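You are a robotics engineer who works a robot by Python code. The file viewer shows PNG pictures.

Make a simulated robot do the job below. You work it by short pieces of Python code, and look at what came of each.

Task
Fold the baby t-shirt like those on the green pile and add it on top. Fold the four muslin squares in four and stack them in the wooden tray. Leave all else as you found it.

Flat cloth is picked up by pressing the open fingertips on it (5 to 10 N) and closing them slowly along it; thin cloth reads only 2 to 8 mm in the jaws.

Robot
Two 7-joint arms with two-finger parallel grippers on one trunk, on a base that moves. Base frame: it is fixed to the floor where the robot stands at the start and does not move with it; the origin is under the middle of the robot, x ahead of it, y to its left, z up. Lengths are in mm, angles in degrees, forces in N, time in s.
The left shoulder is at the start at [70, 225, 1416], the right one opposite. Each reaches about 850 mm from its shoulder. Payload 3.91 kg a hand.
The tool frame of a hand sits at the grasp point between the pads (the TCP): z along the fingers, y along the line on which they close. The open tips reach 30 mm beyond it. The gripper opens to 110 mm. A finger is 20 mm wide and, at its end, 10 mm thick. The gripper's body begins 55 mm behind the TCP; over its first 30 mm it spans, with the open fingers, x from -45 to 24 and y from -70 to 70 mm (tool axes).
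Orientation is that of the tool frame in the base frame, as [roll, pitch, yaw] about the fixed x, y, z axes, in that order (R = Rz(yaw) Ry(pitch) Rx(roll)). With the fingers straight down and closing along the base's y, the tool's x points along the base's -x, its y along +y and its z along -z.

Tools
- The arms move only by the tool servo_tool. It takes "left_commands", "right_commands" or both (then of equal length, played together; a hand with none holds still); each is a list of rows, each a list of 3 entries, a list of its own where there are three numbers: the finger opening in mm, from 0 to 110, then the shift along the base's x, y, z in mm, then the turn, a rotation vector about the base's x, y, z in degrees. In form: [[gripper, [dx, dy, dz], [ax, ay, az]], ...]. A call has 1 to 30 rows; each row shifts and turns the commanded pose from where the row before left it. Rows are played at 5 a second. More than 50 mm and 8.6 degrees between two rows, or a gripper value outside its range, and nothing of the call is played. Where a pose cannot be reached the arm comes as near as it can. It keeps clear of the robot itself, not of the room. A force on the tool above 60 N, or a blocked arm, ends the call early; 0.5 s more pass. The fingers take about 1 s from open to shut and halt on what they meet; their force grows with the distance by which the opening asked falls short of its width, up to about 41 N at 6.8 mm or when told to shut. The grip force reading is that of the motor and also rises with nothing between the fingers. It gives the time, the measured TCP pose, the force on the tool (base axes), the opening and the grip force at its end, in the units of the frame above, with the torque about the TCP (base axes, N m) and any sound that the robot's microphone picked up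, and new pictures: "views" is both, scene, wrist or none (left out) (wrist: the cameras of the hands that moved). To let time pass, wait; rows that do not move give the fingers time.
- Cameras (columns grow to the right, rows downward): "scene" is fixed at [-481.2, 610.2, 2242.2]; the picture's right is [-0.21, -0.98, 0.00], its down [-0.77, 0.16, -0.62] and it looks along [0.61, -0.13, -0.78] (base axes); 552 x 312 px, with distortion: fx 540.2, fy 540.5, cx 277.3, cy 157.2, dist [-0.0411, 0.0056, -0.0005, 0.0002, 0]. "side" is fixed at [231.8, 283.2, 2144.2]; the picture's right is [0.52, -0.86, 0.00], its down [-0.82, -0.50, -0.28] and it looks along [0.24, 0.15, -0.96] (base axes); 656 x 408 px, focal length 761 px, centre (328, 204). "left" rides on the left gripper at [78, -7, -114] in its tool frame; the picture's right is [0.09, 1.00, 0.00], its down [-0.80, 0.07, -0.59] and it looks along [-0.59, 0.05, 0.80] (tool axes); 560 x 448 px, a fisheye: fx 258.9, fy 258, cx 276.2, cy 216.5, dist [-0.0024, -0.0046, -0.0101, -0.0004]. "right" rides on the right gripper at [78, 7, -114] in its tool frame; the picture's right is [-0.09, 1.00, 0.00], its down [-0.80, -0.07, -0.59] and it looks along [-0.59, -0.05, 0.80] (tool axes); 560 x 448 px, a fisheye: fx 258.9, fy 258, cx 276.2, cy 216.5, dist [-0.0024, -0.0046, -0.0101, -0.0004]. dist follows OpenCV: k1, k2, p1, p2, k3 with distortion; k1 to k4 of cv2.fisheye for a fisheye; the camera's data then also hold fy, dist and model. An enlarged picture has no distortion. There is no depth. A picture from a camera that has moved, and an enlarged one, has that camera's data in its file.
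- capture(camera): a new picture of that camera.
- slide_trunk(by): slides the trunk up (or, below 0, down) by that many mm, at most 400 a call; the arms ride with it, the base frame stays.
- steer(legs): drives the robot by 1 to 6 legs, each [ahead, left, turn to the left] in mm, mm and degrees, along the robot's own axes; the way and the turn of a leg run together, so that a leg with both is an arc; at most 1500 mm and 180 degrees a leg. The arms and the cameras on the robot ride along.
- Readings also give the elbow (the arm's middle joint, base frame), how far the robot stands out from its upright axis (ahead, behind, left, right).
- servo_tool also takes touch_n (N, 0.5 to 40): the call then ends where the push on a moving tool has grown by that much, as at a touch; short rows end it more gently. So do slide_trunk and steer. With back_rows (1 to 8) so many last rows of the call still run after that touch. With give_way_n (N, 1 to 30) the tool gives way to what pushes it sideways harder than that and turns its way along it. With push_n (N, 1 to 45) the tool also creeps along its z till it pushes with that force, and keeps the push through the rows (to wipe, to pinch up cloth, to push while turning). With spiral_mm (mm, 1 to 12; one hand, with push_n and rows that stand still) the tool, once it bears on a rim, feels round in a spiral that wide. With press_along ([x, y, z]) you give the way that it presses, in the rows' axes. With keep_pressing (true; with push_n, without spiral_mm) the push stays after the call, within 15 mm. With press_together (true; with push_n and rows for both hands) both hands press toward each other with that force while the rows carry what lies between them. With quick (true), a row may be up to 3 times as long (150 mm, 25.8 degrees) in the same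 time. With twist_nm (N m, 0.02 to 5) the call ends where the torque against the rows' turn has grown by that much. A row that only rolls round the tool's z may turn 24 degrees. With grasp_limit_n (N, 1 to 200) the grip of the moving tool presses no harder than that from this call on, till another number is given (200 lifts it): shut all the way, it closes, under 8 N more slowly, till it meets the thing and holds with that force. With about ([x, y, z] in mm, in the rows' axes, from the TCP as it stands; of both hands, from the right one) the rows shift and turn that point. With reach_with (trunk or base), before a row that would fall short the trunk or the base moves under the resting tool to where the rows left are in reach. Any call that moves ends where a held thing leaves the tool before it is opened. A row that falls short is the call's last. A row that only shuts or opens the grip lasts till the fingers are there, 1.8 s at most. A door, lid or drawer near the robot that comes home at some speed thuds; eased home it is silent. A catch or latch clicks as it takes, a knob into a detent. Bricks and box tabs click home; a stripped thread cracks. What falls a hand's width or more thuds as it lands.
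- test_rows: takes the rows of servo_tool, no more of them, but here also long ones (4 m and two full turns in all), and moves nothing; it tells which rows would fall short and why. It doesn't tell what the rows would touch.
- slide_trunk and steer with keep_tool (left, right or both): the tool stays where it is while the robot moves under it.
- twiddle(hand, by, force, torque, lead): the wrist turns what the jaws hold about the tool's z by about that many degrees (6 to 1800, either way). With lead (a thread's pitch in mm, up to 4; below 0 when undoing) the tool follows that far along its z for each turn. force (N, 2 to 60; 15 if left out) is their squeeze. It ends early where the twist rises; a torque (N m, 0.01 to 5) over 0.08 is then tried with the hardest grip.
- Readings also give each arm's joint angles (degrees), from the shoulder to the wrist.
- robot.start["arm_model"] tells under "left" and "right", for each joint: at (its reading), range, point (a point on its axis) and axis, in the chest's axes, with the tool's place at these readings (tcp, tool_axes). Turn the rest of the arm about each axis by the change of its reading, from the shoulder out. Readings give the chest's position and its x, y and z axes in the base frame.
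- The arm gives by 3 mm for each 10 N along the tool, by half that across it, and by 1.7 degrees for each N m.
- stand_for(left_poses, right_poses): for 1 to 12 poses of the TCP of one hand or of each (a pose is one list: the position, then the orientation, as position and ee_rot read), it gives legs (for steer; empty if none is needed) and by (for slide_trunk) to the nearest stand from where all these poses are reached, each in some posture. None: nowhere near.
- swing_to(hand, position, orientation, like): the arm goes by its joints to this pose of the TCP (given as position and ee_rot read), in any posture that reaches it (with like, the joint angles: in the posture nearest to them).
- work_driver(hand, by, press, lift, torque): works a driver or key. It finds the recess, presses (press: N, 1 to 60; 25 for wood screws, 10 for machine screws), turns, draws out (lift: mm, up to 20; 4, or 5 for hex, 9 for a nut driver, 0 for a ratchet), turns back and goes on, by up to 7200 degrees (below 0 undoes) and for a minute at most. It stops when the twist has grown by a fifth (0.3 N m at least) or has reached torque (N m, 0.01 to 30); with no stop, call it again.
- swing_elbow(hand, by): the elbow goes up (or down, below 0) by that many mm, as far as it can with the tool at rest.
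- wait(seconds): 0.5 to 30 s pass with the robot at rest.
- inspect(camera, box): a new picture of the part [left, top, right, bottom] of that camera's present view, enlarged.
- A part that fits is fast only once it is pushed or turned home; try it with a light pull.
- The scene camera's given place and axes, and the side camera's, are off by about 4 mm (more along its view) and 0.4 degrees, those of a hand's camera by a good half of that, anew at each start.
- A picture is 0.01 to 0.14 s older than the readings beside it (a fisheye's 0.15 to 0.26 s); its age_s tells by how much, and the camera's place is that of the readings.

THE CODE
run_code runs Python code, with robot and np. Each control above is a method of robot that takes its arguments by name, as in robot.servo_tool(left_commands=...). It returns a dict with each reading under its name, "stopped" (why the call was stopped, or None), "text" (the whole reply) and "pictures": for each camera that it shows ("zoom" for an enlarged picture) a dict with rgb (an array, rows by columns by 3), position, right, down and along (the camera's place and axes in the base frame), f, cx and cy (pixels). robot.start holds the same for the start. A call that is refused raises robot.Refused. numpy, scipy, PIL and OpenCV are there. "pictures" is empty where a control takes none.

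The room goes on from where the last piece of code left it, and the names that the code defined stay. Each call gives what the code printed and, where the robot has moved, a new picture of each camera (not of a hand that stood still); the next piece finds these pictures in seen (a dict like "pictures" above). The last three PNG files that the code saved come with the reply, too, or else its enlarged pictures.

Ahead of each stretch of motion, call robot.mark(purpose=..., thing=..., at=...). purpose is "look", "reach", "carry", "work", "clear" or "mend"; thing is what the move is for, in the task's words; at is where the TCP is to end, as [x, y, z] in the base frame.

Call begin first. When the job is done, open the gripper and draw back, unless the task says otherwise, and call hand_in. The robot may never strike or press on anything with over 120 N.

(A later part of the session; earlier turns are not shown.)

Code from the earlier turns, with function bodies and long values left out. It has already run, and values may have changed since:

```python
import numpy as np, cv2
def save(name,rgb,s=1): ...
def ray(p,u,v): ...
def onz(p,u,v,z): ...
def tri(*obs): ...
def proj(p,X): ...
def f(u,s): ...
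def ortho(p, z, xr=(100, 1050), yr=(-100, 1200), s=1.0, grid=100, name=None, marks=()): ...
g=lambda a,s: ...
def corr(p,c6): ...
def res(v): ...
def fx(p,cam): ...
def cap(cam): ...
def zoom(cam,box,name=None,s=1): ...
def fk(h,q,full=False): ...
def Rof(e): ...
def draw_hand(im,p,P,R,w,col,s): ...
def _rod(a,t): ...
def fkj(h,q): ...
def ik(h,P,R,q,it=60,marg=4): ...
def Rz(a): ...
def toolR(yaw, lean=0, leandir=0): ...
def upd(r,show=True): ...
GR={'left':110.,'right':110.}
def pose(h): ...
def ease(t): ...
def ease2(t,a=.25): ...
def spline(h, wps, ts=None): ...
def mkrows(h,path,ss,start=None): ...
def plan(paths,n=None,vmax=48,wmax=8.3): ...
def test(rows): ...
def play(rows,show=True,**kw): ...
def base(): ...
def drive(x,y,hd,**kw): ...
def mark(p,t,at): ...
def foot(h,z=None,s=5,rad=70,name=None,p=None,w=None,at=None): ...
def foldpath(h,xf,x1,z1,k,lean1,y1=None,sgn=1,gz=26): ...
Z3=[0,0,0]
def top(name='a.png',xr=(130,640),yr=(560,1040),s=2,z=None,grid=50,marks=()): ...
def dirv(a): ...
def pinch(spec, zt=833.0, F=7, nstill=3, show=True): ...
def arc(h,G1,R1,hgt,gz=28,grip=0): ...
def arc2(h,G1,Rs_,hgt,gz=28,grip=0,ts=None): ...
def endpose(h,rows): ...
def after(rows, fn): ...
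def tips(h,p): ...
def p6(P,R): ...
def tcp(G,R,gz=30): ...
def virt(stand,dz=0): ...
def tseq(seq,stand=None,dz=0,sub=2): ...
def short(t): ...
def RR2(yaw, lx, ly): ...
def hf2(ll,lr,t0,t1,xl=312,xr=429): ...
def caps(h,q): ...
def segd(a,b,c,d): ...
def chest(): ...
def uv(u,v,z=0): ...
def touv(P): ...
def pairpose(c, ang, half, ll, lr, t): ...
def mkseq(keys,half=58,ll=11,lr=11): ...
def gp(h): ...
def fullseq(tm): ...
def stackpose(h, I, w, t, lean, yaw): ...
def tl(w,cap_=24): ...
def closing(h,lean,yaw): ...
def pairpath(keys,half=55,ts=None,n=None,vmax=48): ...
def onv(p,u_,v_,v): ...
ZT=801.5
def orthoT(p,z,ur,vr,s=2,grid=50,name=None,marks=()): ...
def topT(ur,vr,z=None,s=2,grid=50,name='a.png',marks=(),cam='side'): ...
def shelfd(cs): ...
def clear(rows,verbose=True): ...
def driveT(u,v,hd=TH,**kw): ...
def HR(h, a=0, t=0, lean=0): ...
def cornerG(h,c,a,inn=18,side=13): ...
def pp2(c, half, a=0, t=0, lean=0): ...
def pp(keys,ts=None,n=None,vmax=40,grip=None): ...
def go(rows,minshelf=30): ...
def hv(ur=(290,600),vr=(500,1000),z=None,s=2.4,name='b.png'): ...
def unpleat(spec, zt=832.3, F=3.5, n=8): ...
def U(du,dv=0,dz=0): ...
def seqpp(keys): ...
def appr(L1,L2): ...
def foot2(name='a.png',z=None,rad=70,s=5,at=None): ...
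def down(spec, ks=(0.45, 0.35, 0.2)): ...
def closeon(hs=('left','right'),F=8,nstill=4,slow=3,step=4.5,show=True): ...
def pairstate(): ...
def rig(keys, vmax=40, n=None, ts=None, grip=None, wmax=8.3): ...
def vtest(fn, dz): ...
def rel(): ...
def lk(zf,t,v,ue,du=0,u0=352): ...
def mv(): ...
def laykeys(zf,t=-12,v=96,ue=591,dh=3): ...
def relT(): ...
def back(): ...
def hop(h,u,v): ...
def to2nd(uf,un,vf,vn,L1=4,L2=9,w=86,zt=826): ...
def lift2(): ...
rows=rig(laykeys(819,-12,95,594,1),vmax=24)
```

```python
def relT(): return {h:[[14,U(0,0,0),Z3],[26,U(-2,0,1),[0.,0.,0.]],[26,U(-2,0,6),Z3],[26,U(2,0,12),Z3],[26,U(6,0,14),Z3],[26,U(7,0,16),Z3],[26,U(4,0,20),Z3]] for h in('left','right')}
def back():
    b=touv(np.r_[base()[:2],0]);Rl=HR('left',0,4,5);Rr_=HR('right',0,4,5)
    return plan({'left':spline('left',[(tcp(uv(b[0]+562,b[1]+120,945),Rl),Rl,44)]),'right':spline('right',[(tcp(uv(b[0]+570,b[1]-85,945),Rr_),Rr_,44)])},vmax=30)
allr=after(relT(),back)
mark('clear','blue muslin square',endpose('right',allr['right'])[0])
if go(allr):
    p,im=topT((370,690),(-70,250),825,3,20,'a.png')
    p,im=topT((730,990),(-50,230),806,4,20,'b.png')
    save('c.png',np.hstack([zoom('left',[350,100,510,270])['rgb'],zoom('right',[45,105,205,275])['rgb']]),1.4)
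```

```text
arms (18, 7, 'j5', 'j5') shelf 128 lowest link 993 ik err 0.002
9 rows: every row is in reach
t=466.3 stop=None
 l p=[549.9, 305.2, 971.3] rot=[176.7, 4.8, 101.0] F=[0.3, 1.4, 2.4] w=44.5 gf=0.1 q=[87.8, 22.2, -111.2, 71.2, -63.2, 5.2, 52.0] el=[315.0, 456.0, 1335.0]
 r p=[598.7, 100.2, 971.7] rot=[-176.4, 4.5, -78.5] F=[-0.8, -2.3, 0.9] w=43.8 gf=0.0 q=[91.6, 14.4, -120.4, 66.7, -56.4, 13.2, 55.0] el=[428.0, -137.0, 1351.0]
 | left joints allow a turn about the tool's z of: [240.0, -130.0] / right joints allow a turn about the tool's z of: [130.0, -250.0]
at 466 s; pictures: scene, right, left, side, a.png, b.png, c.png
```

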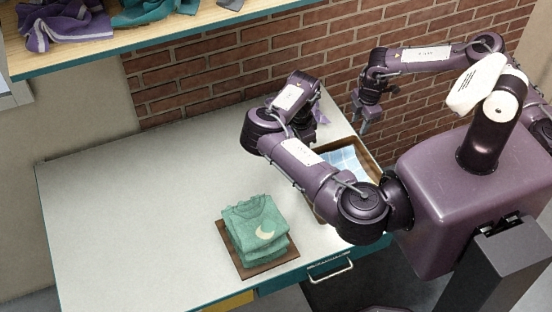

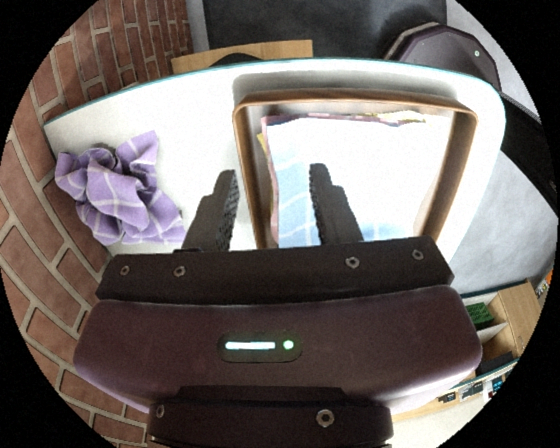

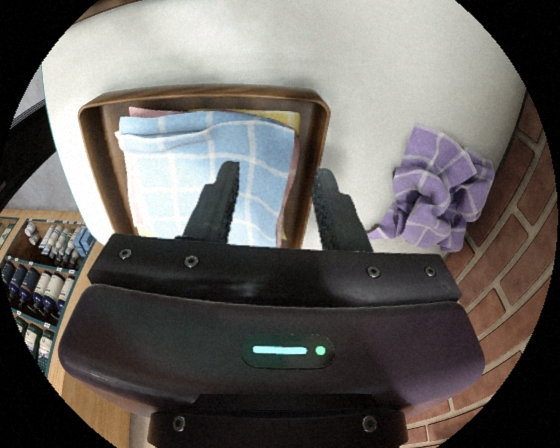

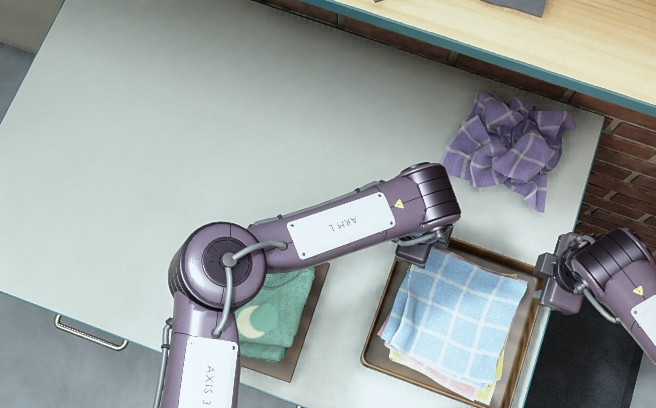

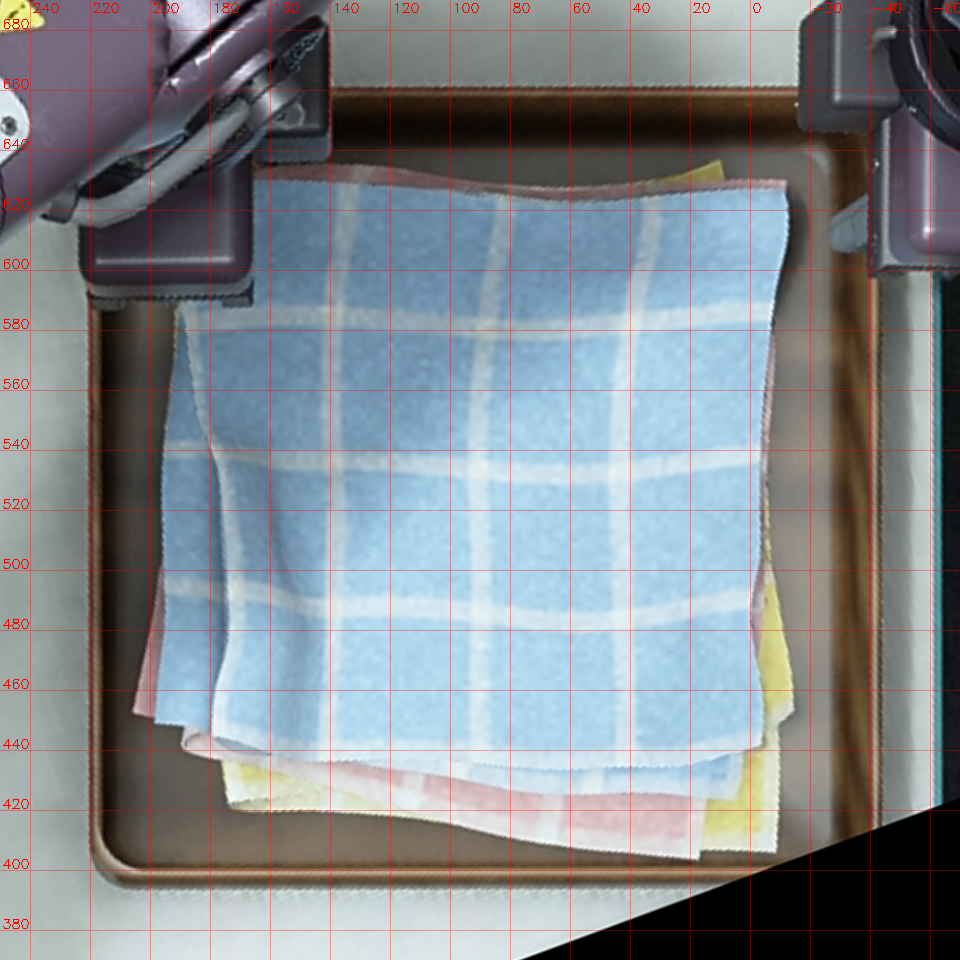

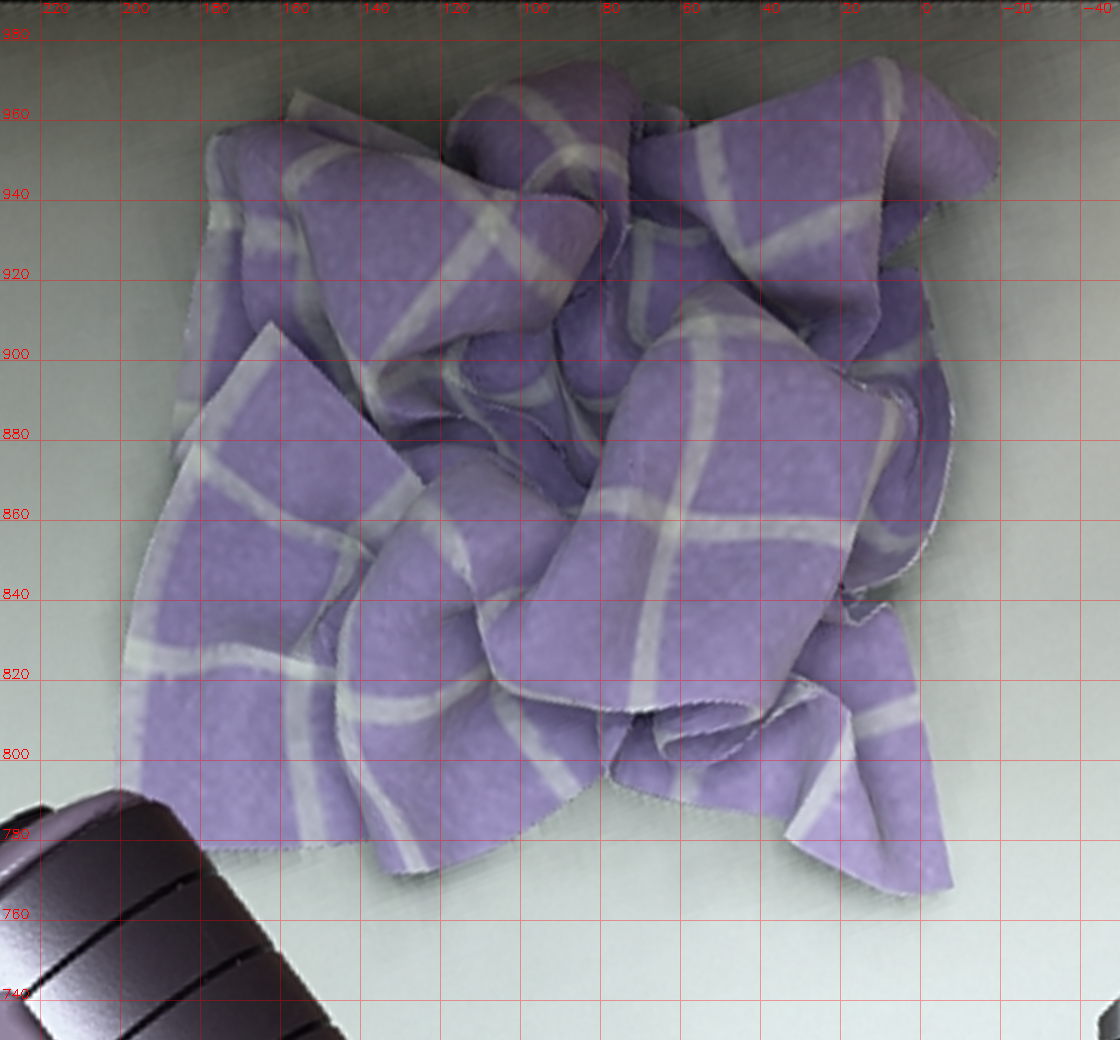

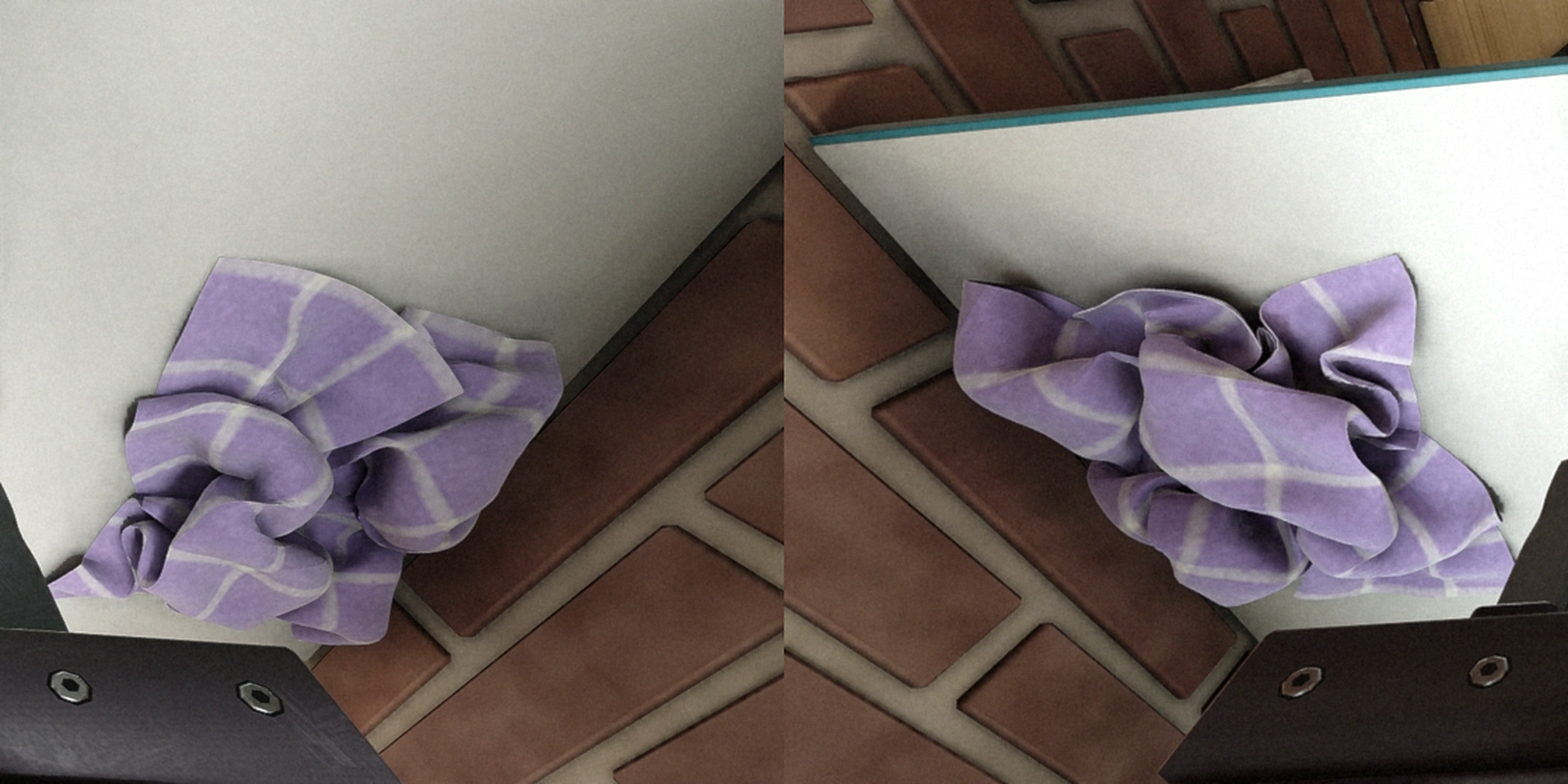

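```python
mark('reach','purple muslin square',uv(802,7,832))
driveT(208,88)
upd(robot.slide_trunk(by=-62.),False)
print(touv(np.r_[base()[:2],0]),touv(gp('left')),touv(gp('right')))
Rl=HR('left',0,0,1);Rr_=HR('right',12,0,1)
rows=plan({'left':spline('left',[(tcp(uv(812,182,842),Rl),Rl,41)]),'right':spline('right',[(tcp(uv(802,6,842),Rr_),Rr_,41)])},vmax=25)
allr=after(rows,lambda:down({'left':(812,182,802,41),'right':(802,6,802,41)}));clear(allr)
if test(allr):
    play(rows);foot2(z=803)
```

```text
t=468.7 stop=None
 l p=[709.6, 363.0, 970.3] rot=[176.7, 4.8, 102.0] F=[-0.4, 0.3, 1.7] w=44.5 gf=0.0 q=[88.3, 22.1, -110.7, 74.1, -64.0, 3.3, 54.6] el=[470.0, 508.0, 1338.0]
 r p=[762.0, 159.3, 970.7] rot=[-176.5, 4.6, -77.5] F=[-1.2, -0.6, 0.6] w=43.8 gf=0.1 q=[92.4, 18.1, -120.0, 71.6, -55.6, 11.3, 55.5] el=[593.0, -102.0, 1355.0]
[185.6 125.1  10.7]
[206.2  87.    0. ] [766.7 217.5 880.3] [778.6  12.9 880.9]
arms (29, 7, 'j5', 'j5') shelf 90 lowest link 974 ik err 0.002
7 rows: every row is in reach
t=472.4 stop=None
 l p=[760.7, 335.3, 872.1] rot=[-179.9, 1.0, 101.1] F=[-0.1, 1.8, 1.2] w=41.3 gf=0.1 q=[82.1, -0.1, -117.1, 38.5, -66.3, 15.1, 44.1] el=[502.0, 398.0, 1242.0]
 r p=[784.8, 159.0, 872.0] rot=[-180.0, 1.1, -66.7] F=[-2.1, -1.1, 0.4] w=40.6 gf=0.1 q=[87.5, 6.6, -126.5, 52.3, -55.9, 20.7, 40.4] el=[590.0, -43.0, 1267.0]
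 | left joints allow a turn about the tool's z of: [240.0, -150.0] / right joints allow a turn about the tool's z of: [160.0, -230.0]
left [811.  182.1 803. ]
right [800.6   5.5 803. ]
at 472 s; pictures: scene, right, left, side, a.png
```

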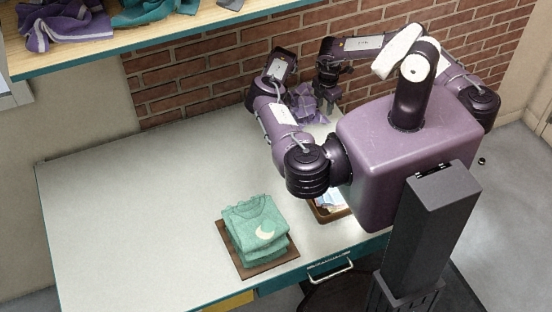

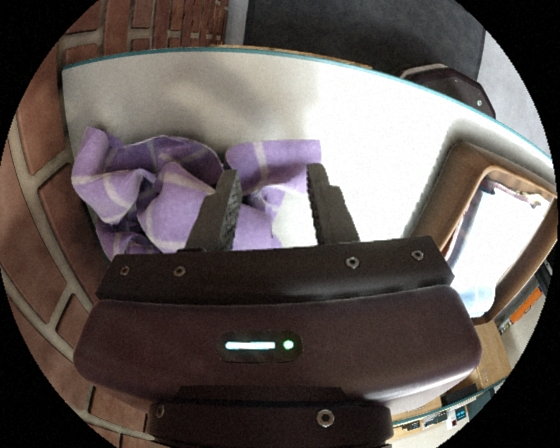

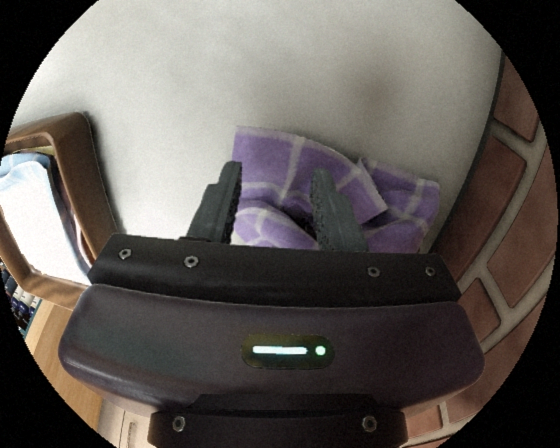

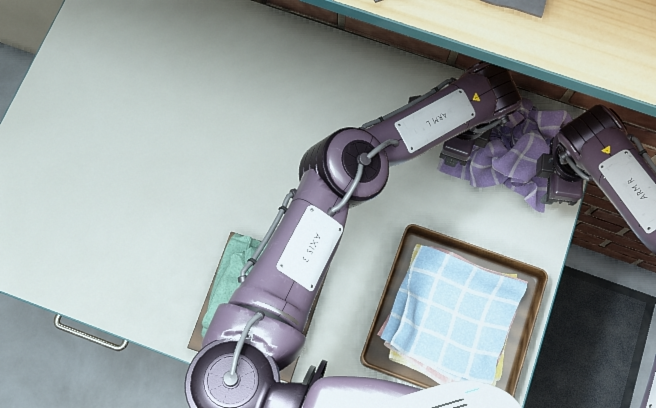

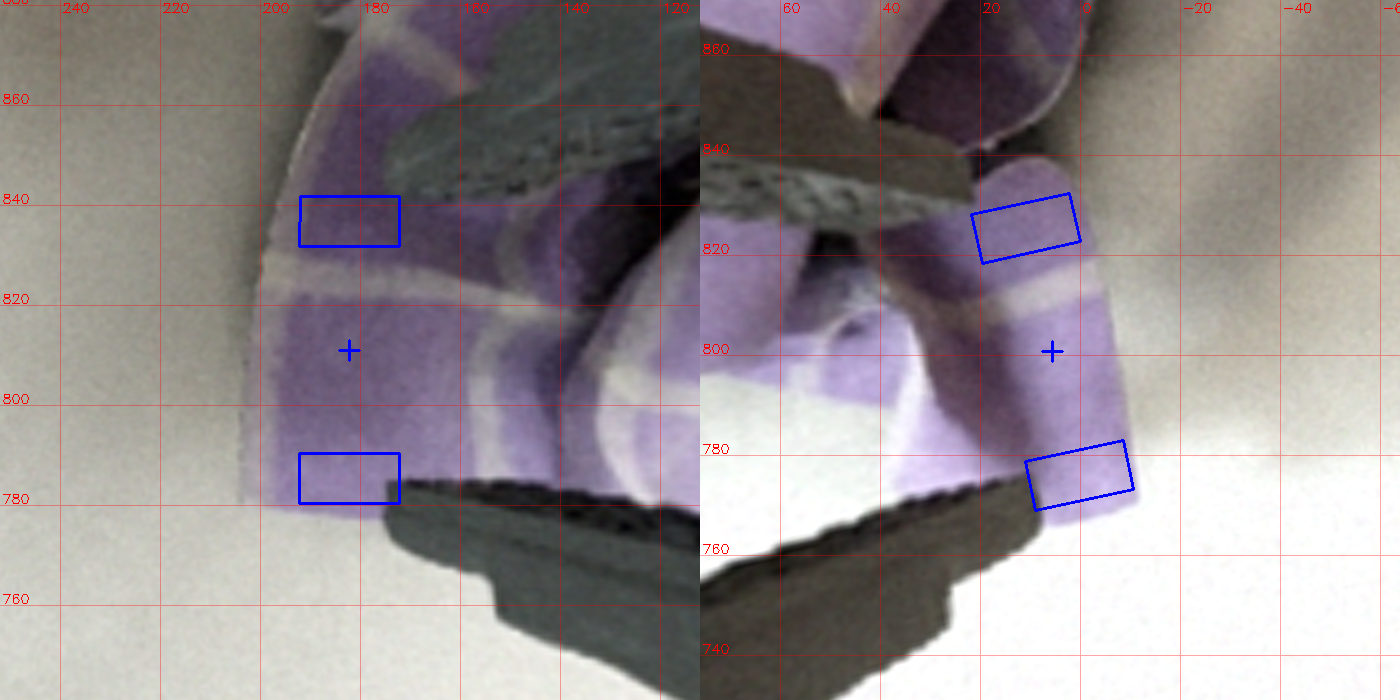

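```python
rows=down({'left':(816,183,802,41),'right':(801.5,7,802,41)},ks=(.35,.35,.2,.1))
if test(rows):
    play(rows,show=False)
    mark('work','purple muslin square',pose('right')[0])
    closeon(F=8.5,nstill=3,slow=3,step=5)
    save('b.png',np.hstack([zoom('left',[180,70,380,270])['rgb'],zoom('right',[170,70,370,270])['rgb']]),1.2)
```

```text
4 rows: every row is in reach
t=488.1 stop=None
 l p=[765.0, 336.5, 831.1] rot=[179.8, 1.2, 101.2] F=[0.3, -0.7, 9.1] w=1.9 gf=40.8 q=[75.3, -7.6, -123.0, 22.6, -62.6, 21.0, 40.1] el=[496.0, 357.9, 1206.0]
 r p=[786.7, 160.7, 831.4] rot=[-179.8, 1.2, -66.7] F=[0.5, -0.5, 7.8] w=3.8 gf=4.5 q=[79.8, 2.5, -124.8, 40.6, -56.0, 20.0, 34.9] el=[581.0, -23.0, 1227.1]
 | left joints allow a turn about the tool's z of: [230.0, -140.0] / right joints allow a turn about the tool's z of: [170.0, -220.0]
at 488 s; pictures: scene, right, left, side, b.png
```

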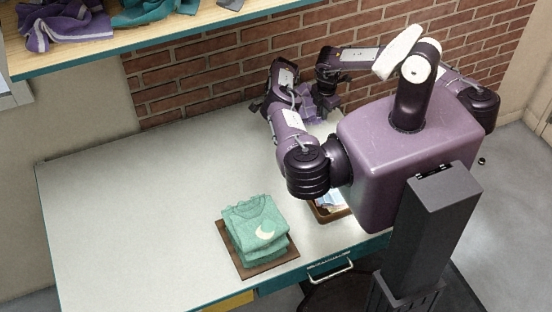

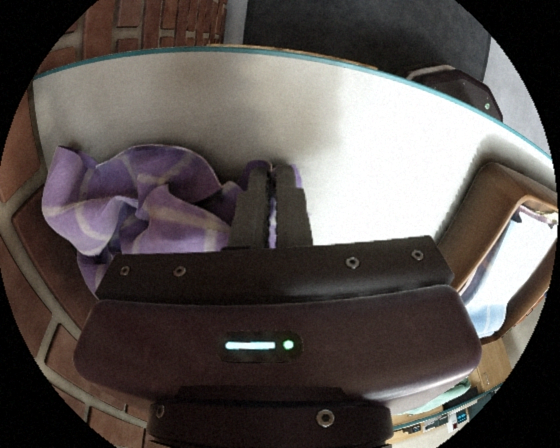

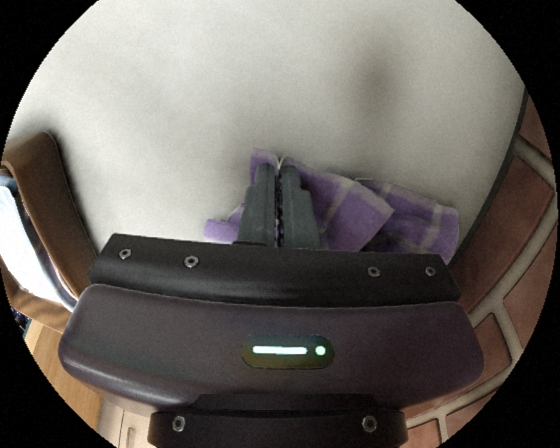

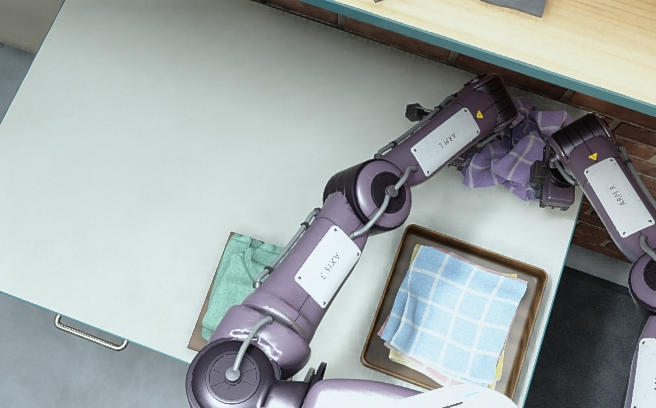

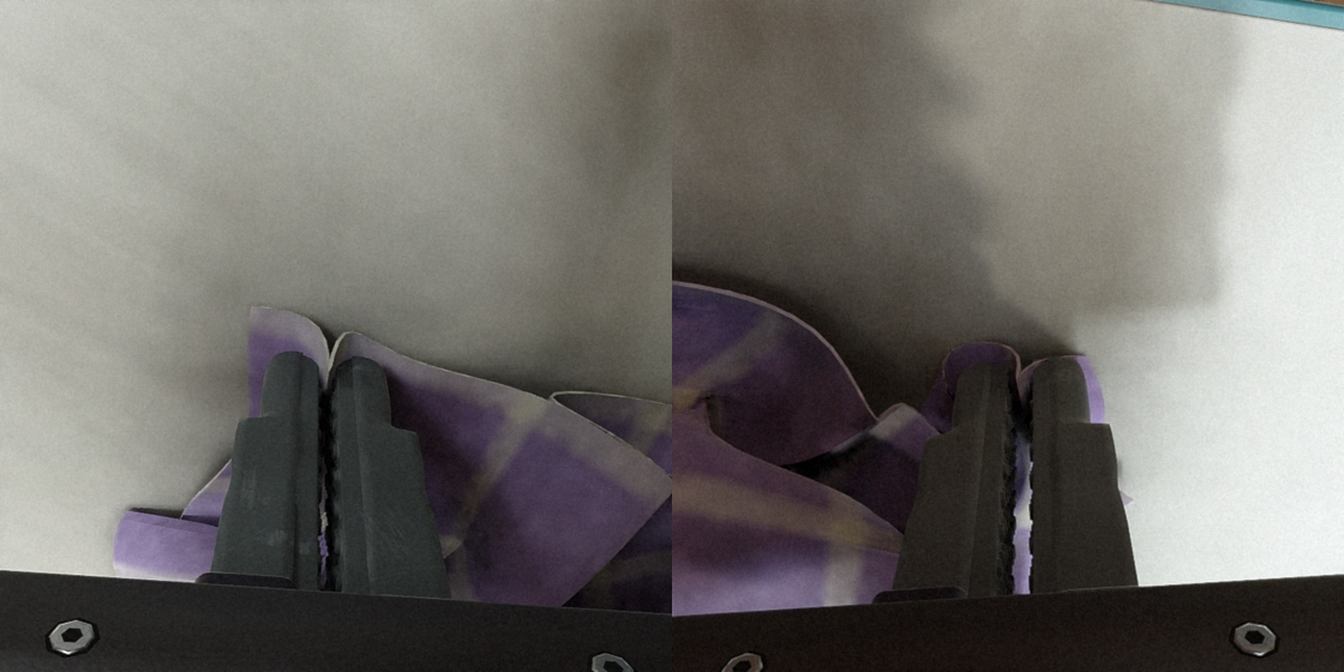

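```python
rows=pp([((804,104,850),97,0,2,1),((792,122,945),122,0,7,0)],vmax=30)
mark('carry','purple muslin square',uv(600,650,975))
if go(rows):
    save('a.png',np.hstack([zoom('left',[160,70,440,290])['rgb'],zoom('right',[110,70,390,290])['rgb']]),1.3)
```

```text
arms (32, 1, 'j5', 'j5') shelf 62 lowest link 978 ik err 0.001
8 rows: every row is in reach
t=490.3 stop=None
 l p=[727.9, 391.3, 971.1] rot=[173.5, -0.3, 101.0] F=[-0.2, 0.6, 0.4] w=1.9 gf=41.3 q=[94.3, 23.0, -107.9, 74.3, -72.4, 1.8, 52.0] el=[467.0, 512.0, 1306.0]
 r p=[772.1, 152.1, 969.8] rot=[-173.2, 0.1, -79.1] F=[-1.6, -0.5, -0.2] w=1.9 gf=40.7 q=[96.2, 20.3, -112.7, 75.1, -66.4, 5.7, 56.3] el=[591.0, -113.0, 1314.0]
 | left joints allow a turn about the tool's z of: [240.0, -130.0] / right joints allow a turn about the tool's z of: [120.0, -250.0]
at 490 s; pictures: scene, right, left, side, a.png
```

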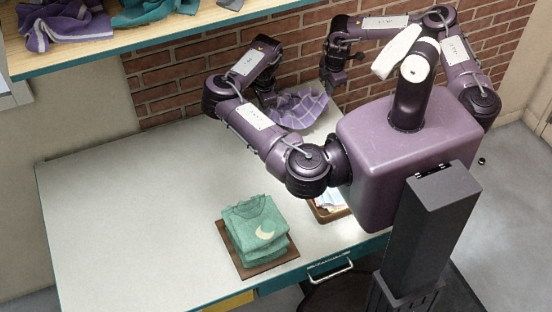

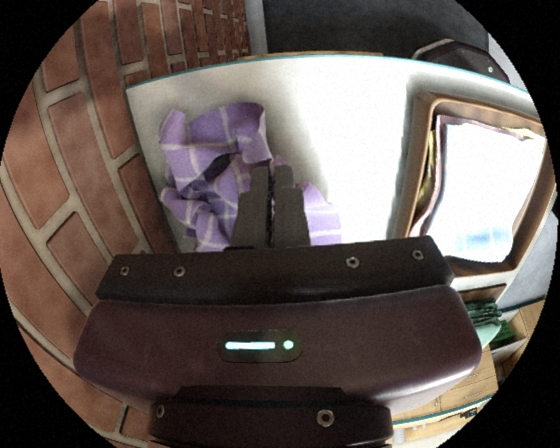

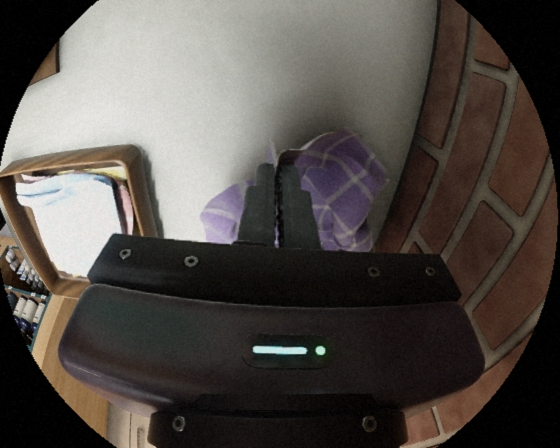

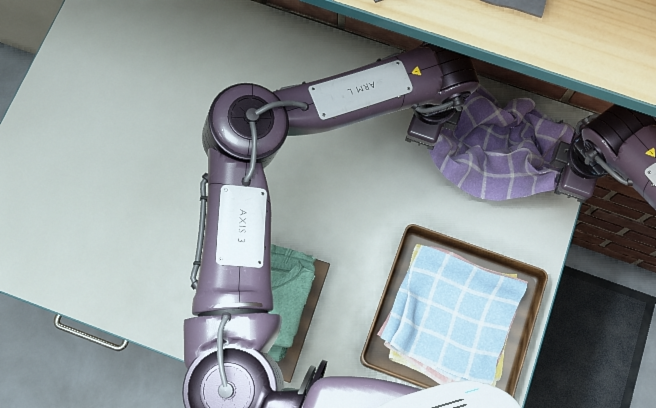

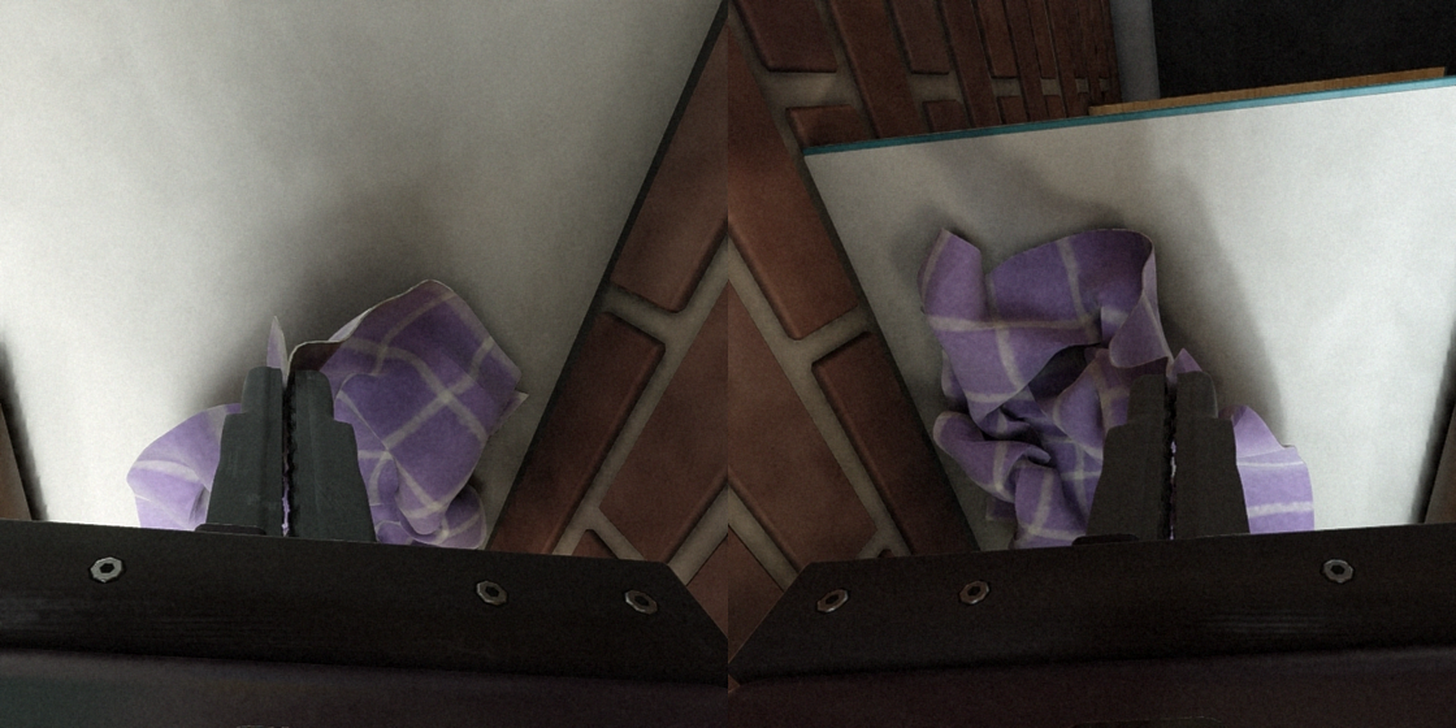

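```python
driveT(14,745)
print(pairstate(),touv(np.r_[base()[:2],0]))
rows=pp([((600,772,1050),152,0,7),((597,768,1152),172,0,8)],vmax=36)
mark('work','purple muslin square',endpose('right',rows['right'])[0])
if go(rows):
    zs=zoom('scene',[10,110,230,255],'a.png',1.8)
    save('b.png',np.hstack([zoom('left',[190,50,370,230])['rgb'],zoom('right',[180,50,360,230])['rgb']]),1.2)
```

```text
t=495.1 stop=None
 l p=[401.0, 982.3, 969.2] rot=[173.1, -0.2, 102.5] F=[-0.6, 1.9, 0.9] w=1.9 gf=40.8 q=[94.2, 27.2, -108.0, 76.4, -70.7, 1.7, 50.0] el=[125.0, 1115.0, 1304.9]
 r p=[452.2, 743.6, 968.3] rot=[-173.3, 0.2, -77.5] F=[-1.4, 0.1, -0.6] w=1.9 gf=41.0 q=[96.4, 16.4, -112.4, 72.9, -68.0, 6.0, 57.8] el=[278.0, 497.0, 1316.0]
[-138.   705.9   12.2]
(array([588.3, 764.9, 939. ]), np.float64(0.9857375293005313), np.float64(122.06586446884768), np.float64(0.8999999999999773)) [5.000e-01 7.193e+02 0.000e+00]
arms (121, 1, 'j5', 'j5') shelf 63 lowest link 1115 ik err 0.001
9 rows: every row is in reach
t=498.2 stop=None
 l p=[399.1, 1037.7, 1183.7] rot=[172.1, 0.2, 101.0] F=[0.7, -0.4, 0.0] w=1.9 gf=41.1 q=[128.1, 27.2, -125.0, 77.5, -75.8, 30.3, 44.5] el=[73.0, 1107.0, 1451.0]
 r p=[465.5, 700.8, 1182.9] rot=[-171.9, -0.3, -78.8] F=[-1.0, 0.6, -0.3] w=1.9 gf=41.9 q=[127.7, 18.4, -122.8, 78.0, -74.2, 31.5, 57.0] el=[226.0, 474.0, 1460.0]
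 | left joints allow a turn about the tool's z of: [230.0, -130.0] / right joints allow a turn about the tool's z of: [120.0, -240.0]
at 499 s; pictures: scene, right, left, side, a.png, b.png
```

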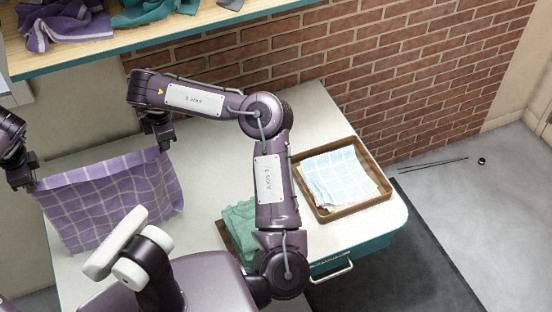

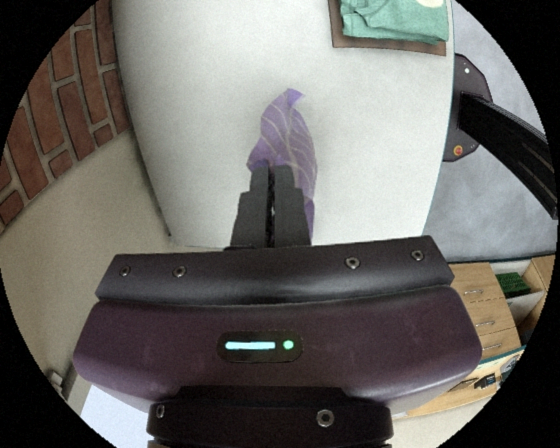

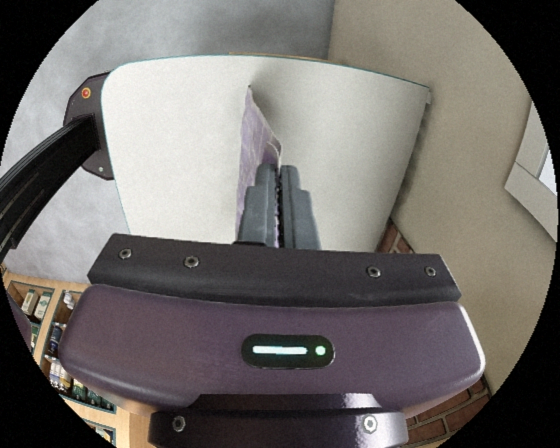

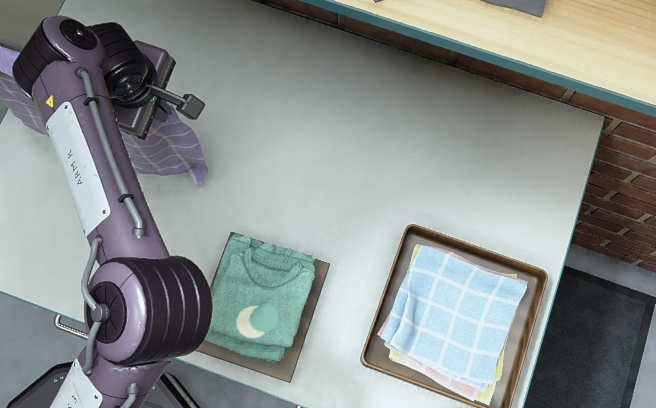

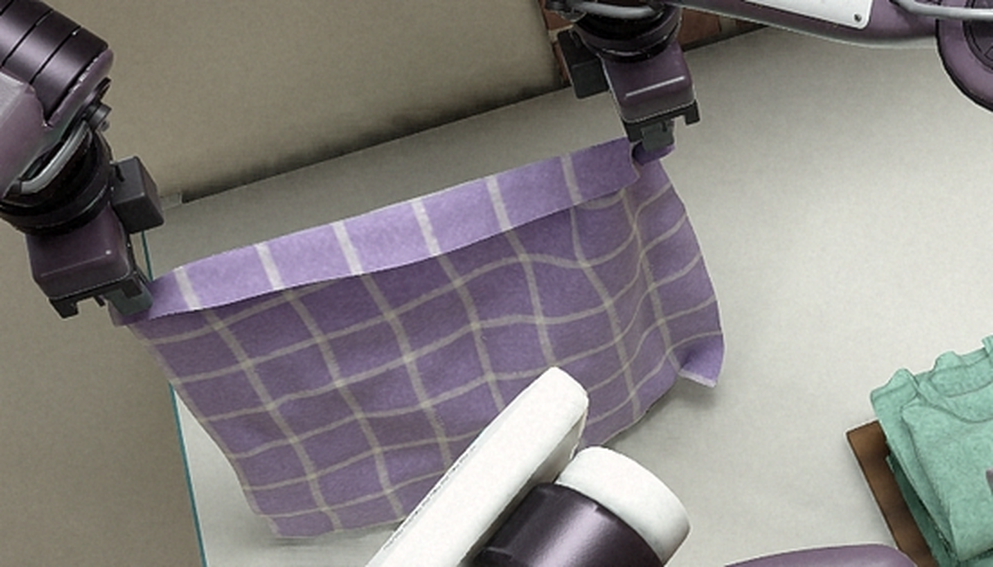

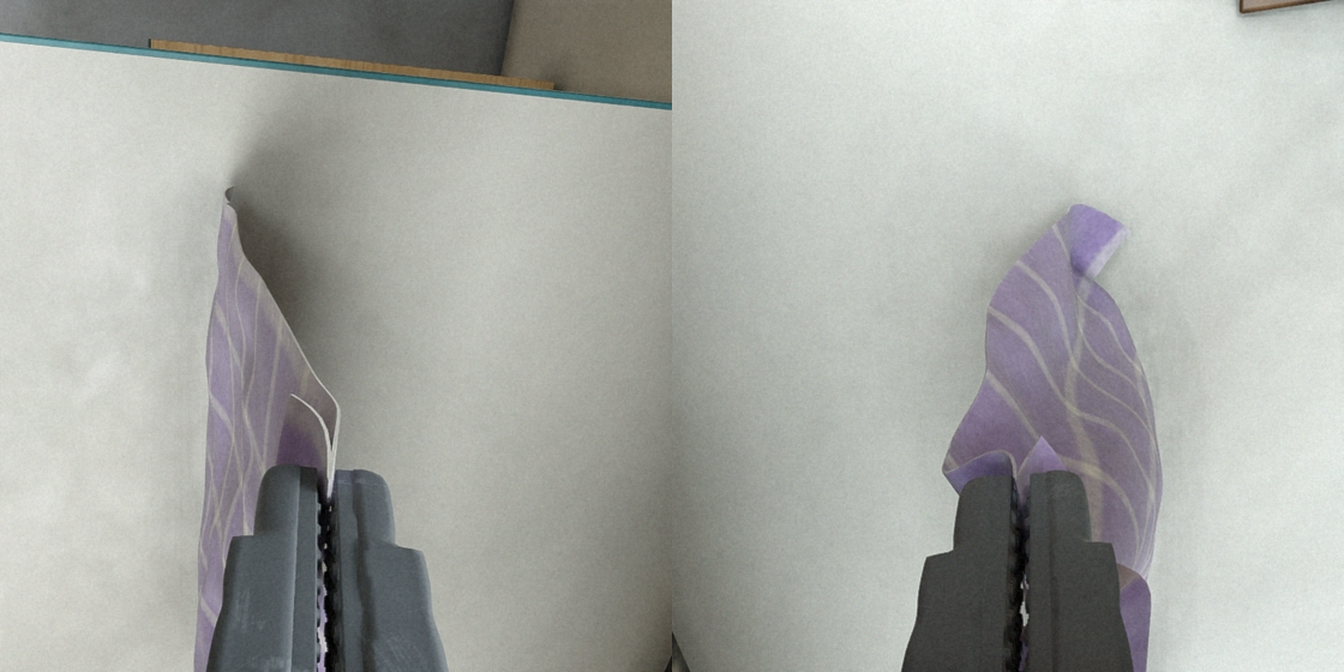

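```python
lay=pp([((572,768,1124),177,0,10),((508,768,1058),177.5,0,12),((426,768,970),177.5,0,11),((342,768,880),177.5,0,7),((280,768,818),177.5,0,2)],vmax=34)
mark('work','purple muslin square',endpose('right',lay['right'])[0])
if go(lay):
    hv((240,640),(540,1000),s=2.2,name='a.png')
    p,im=topT((280,640),(540,1000),ZT+1,2.6,20,'b.png')
```

```text
arms (178, 1, 'j5', 'j5') shelf 67 lowest link 990 ik err 0.002
19 rows: every row is in reach
t=503.2 stop=None
 l p=[90.5, 981.2, 847.4] rot=[177.6, 0.0, 101.3] F=[1.5, -1.4, 3.2] w=1.9 gf=41.1 q=[81.8, 58.8, -125.5, 127.0, -54.6, -29.9, 59.1] el=[-10.0, 1217.0, 1255.0]
 r p=[159.7, 632.4, 848.5] rot=[-178.1, 0.3, -79.0] F=[-1.6, 2.3, 1.1] w=1.9 gf=41.4 q=[84.7, 34.7, -127.7, 125.1, -56.6, -28.0, 85.5] el=[260.0, 400.0, 1255.0]
 | left joints allow a turn about the tool's z of: [230.0, -110.0] / right joints allow a turn about the tool's z of: [90.0, -260.0]
at 503 s; pictures: scene, right, left, side, a.png, b.png
```

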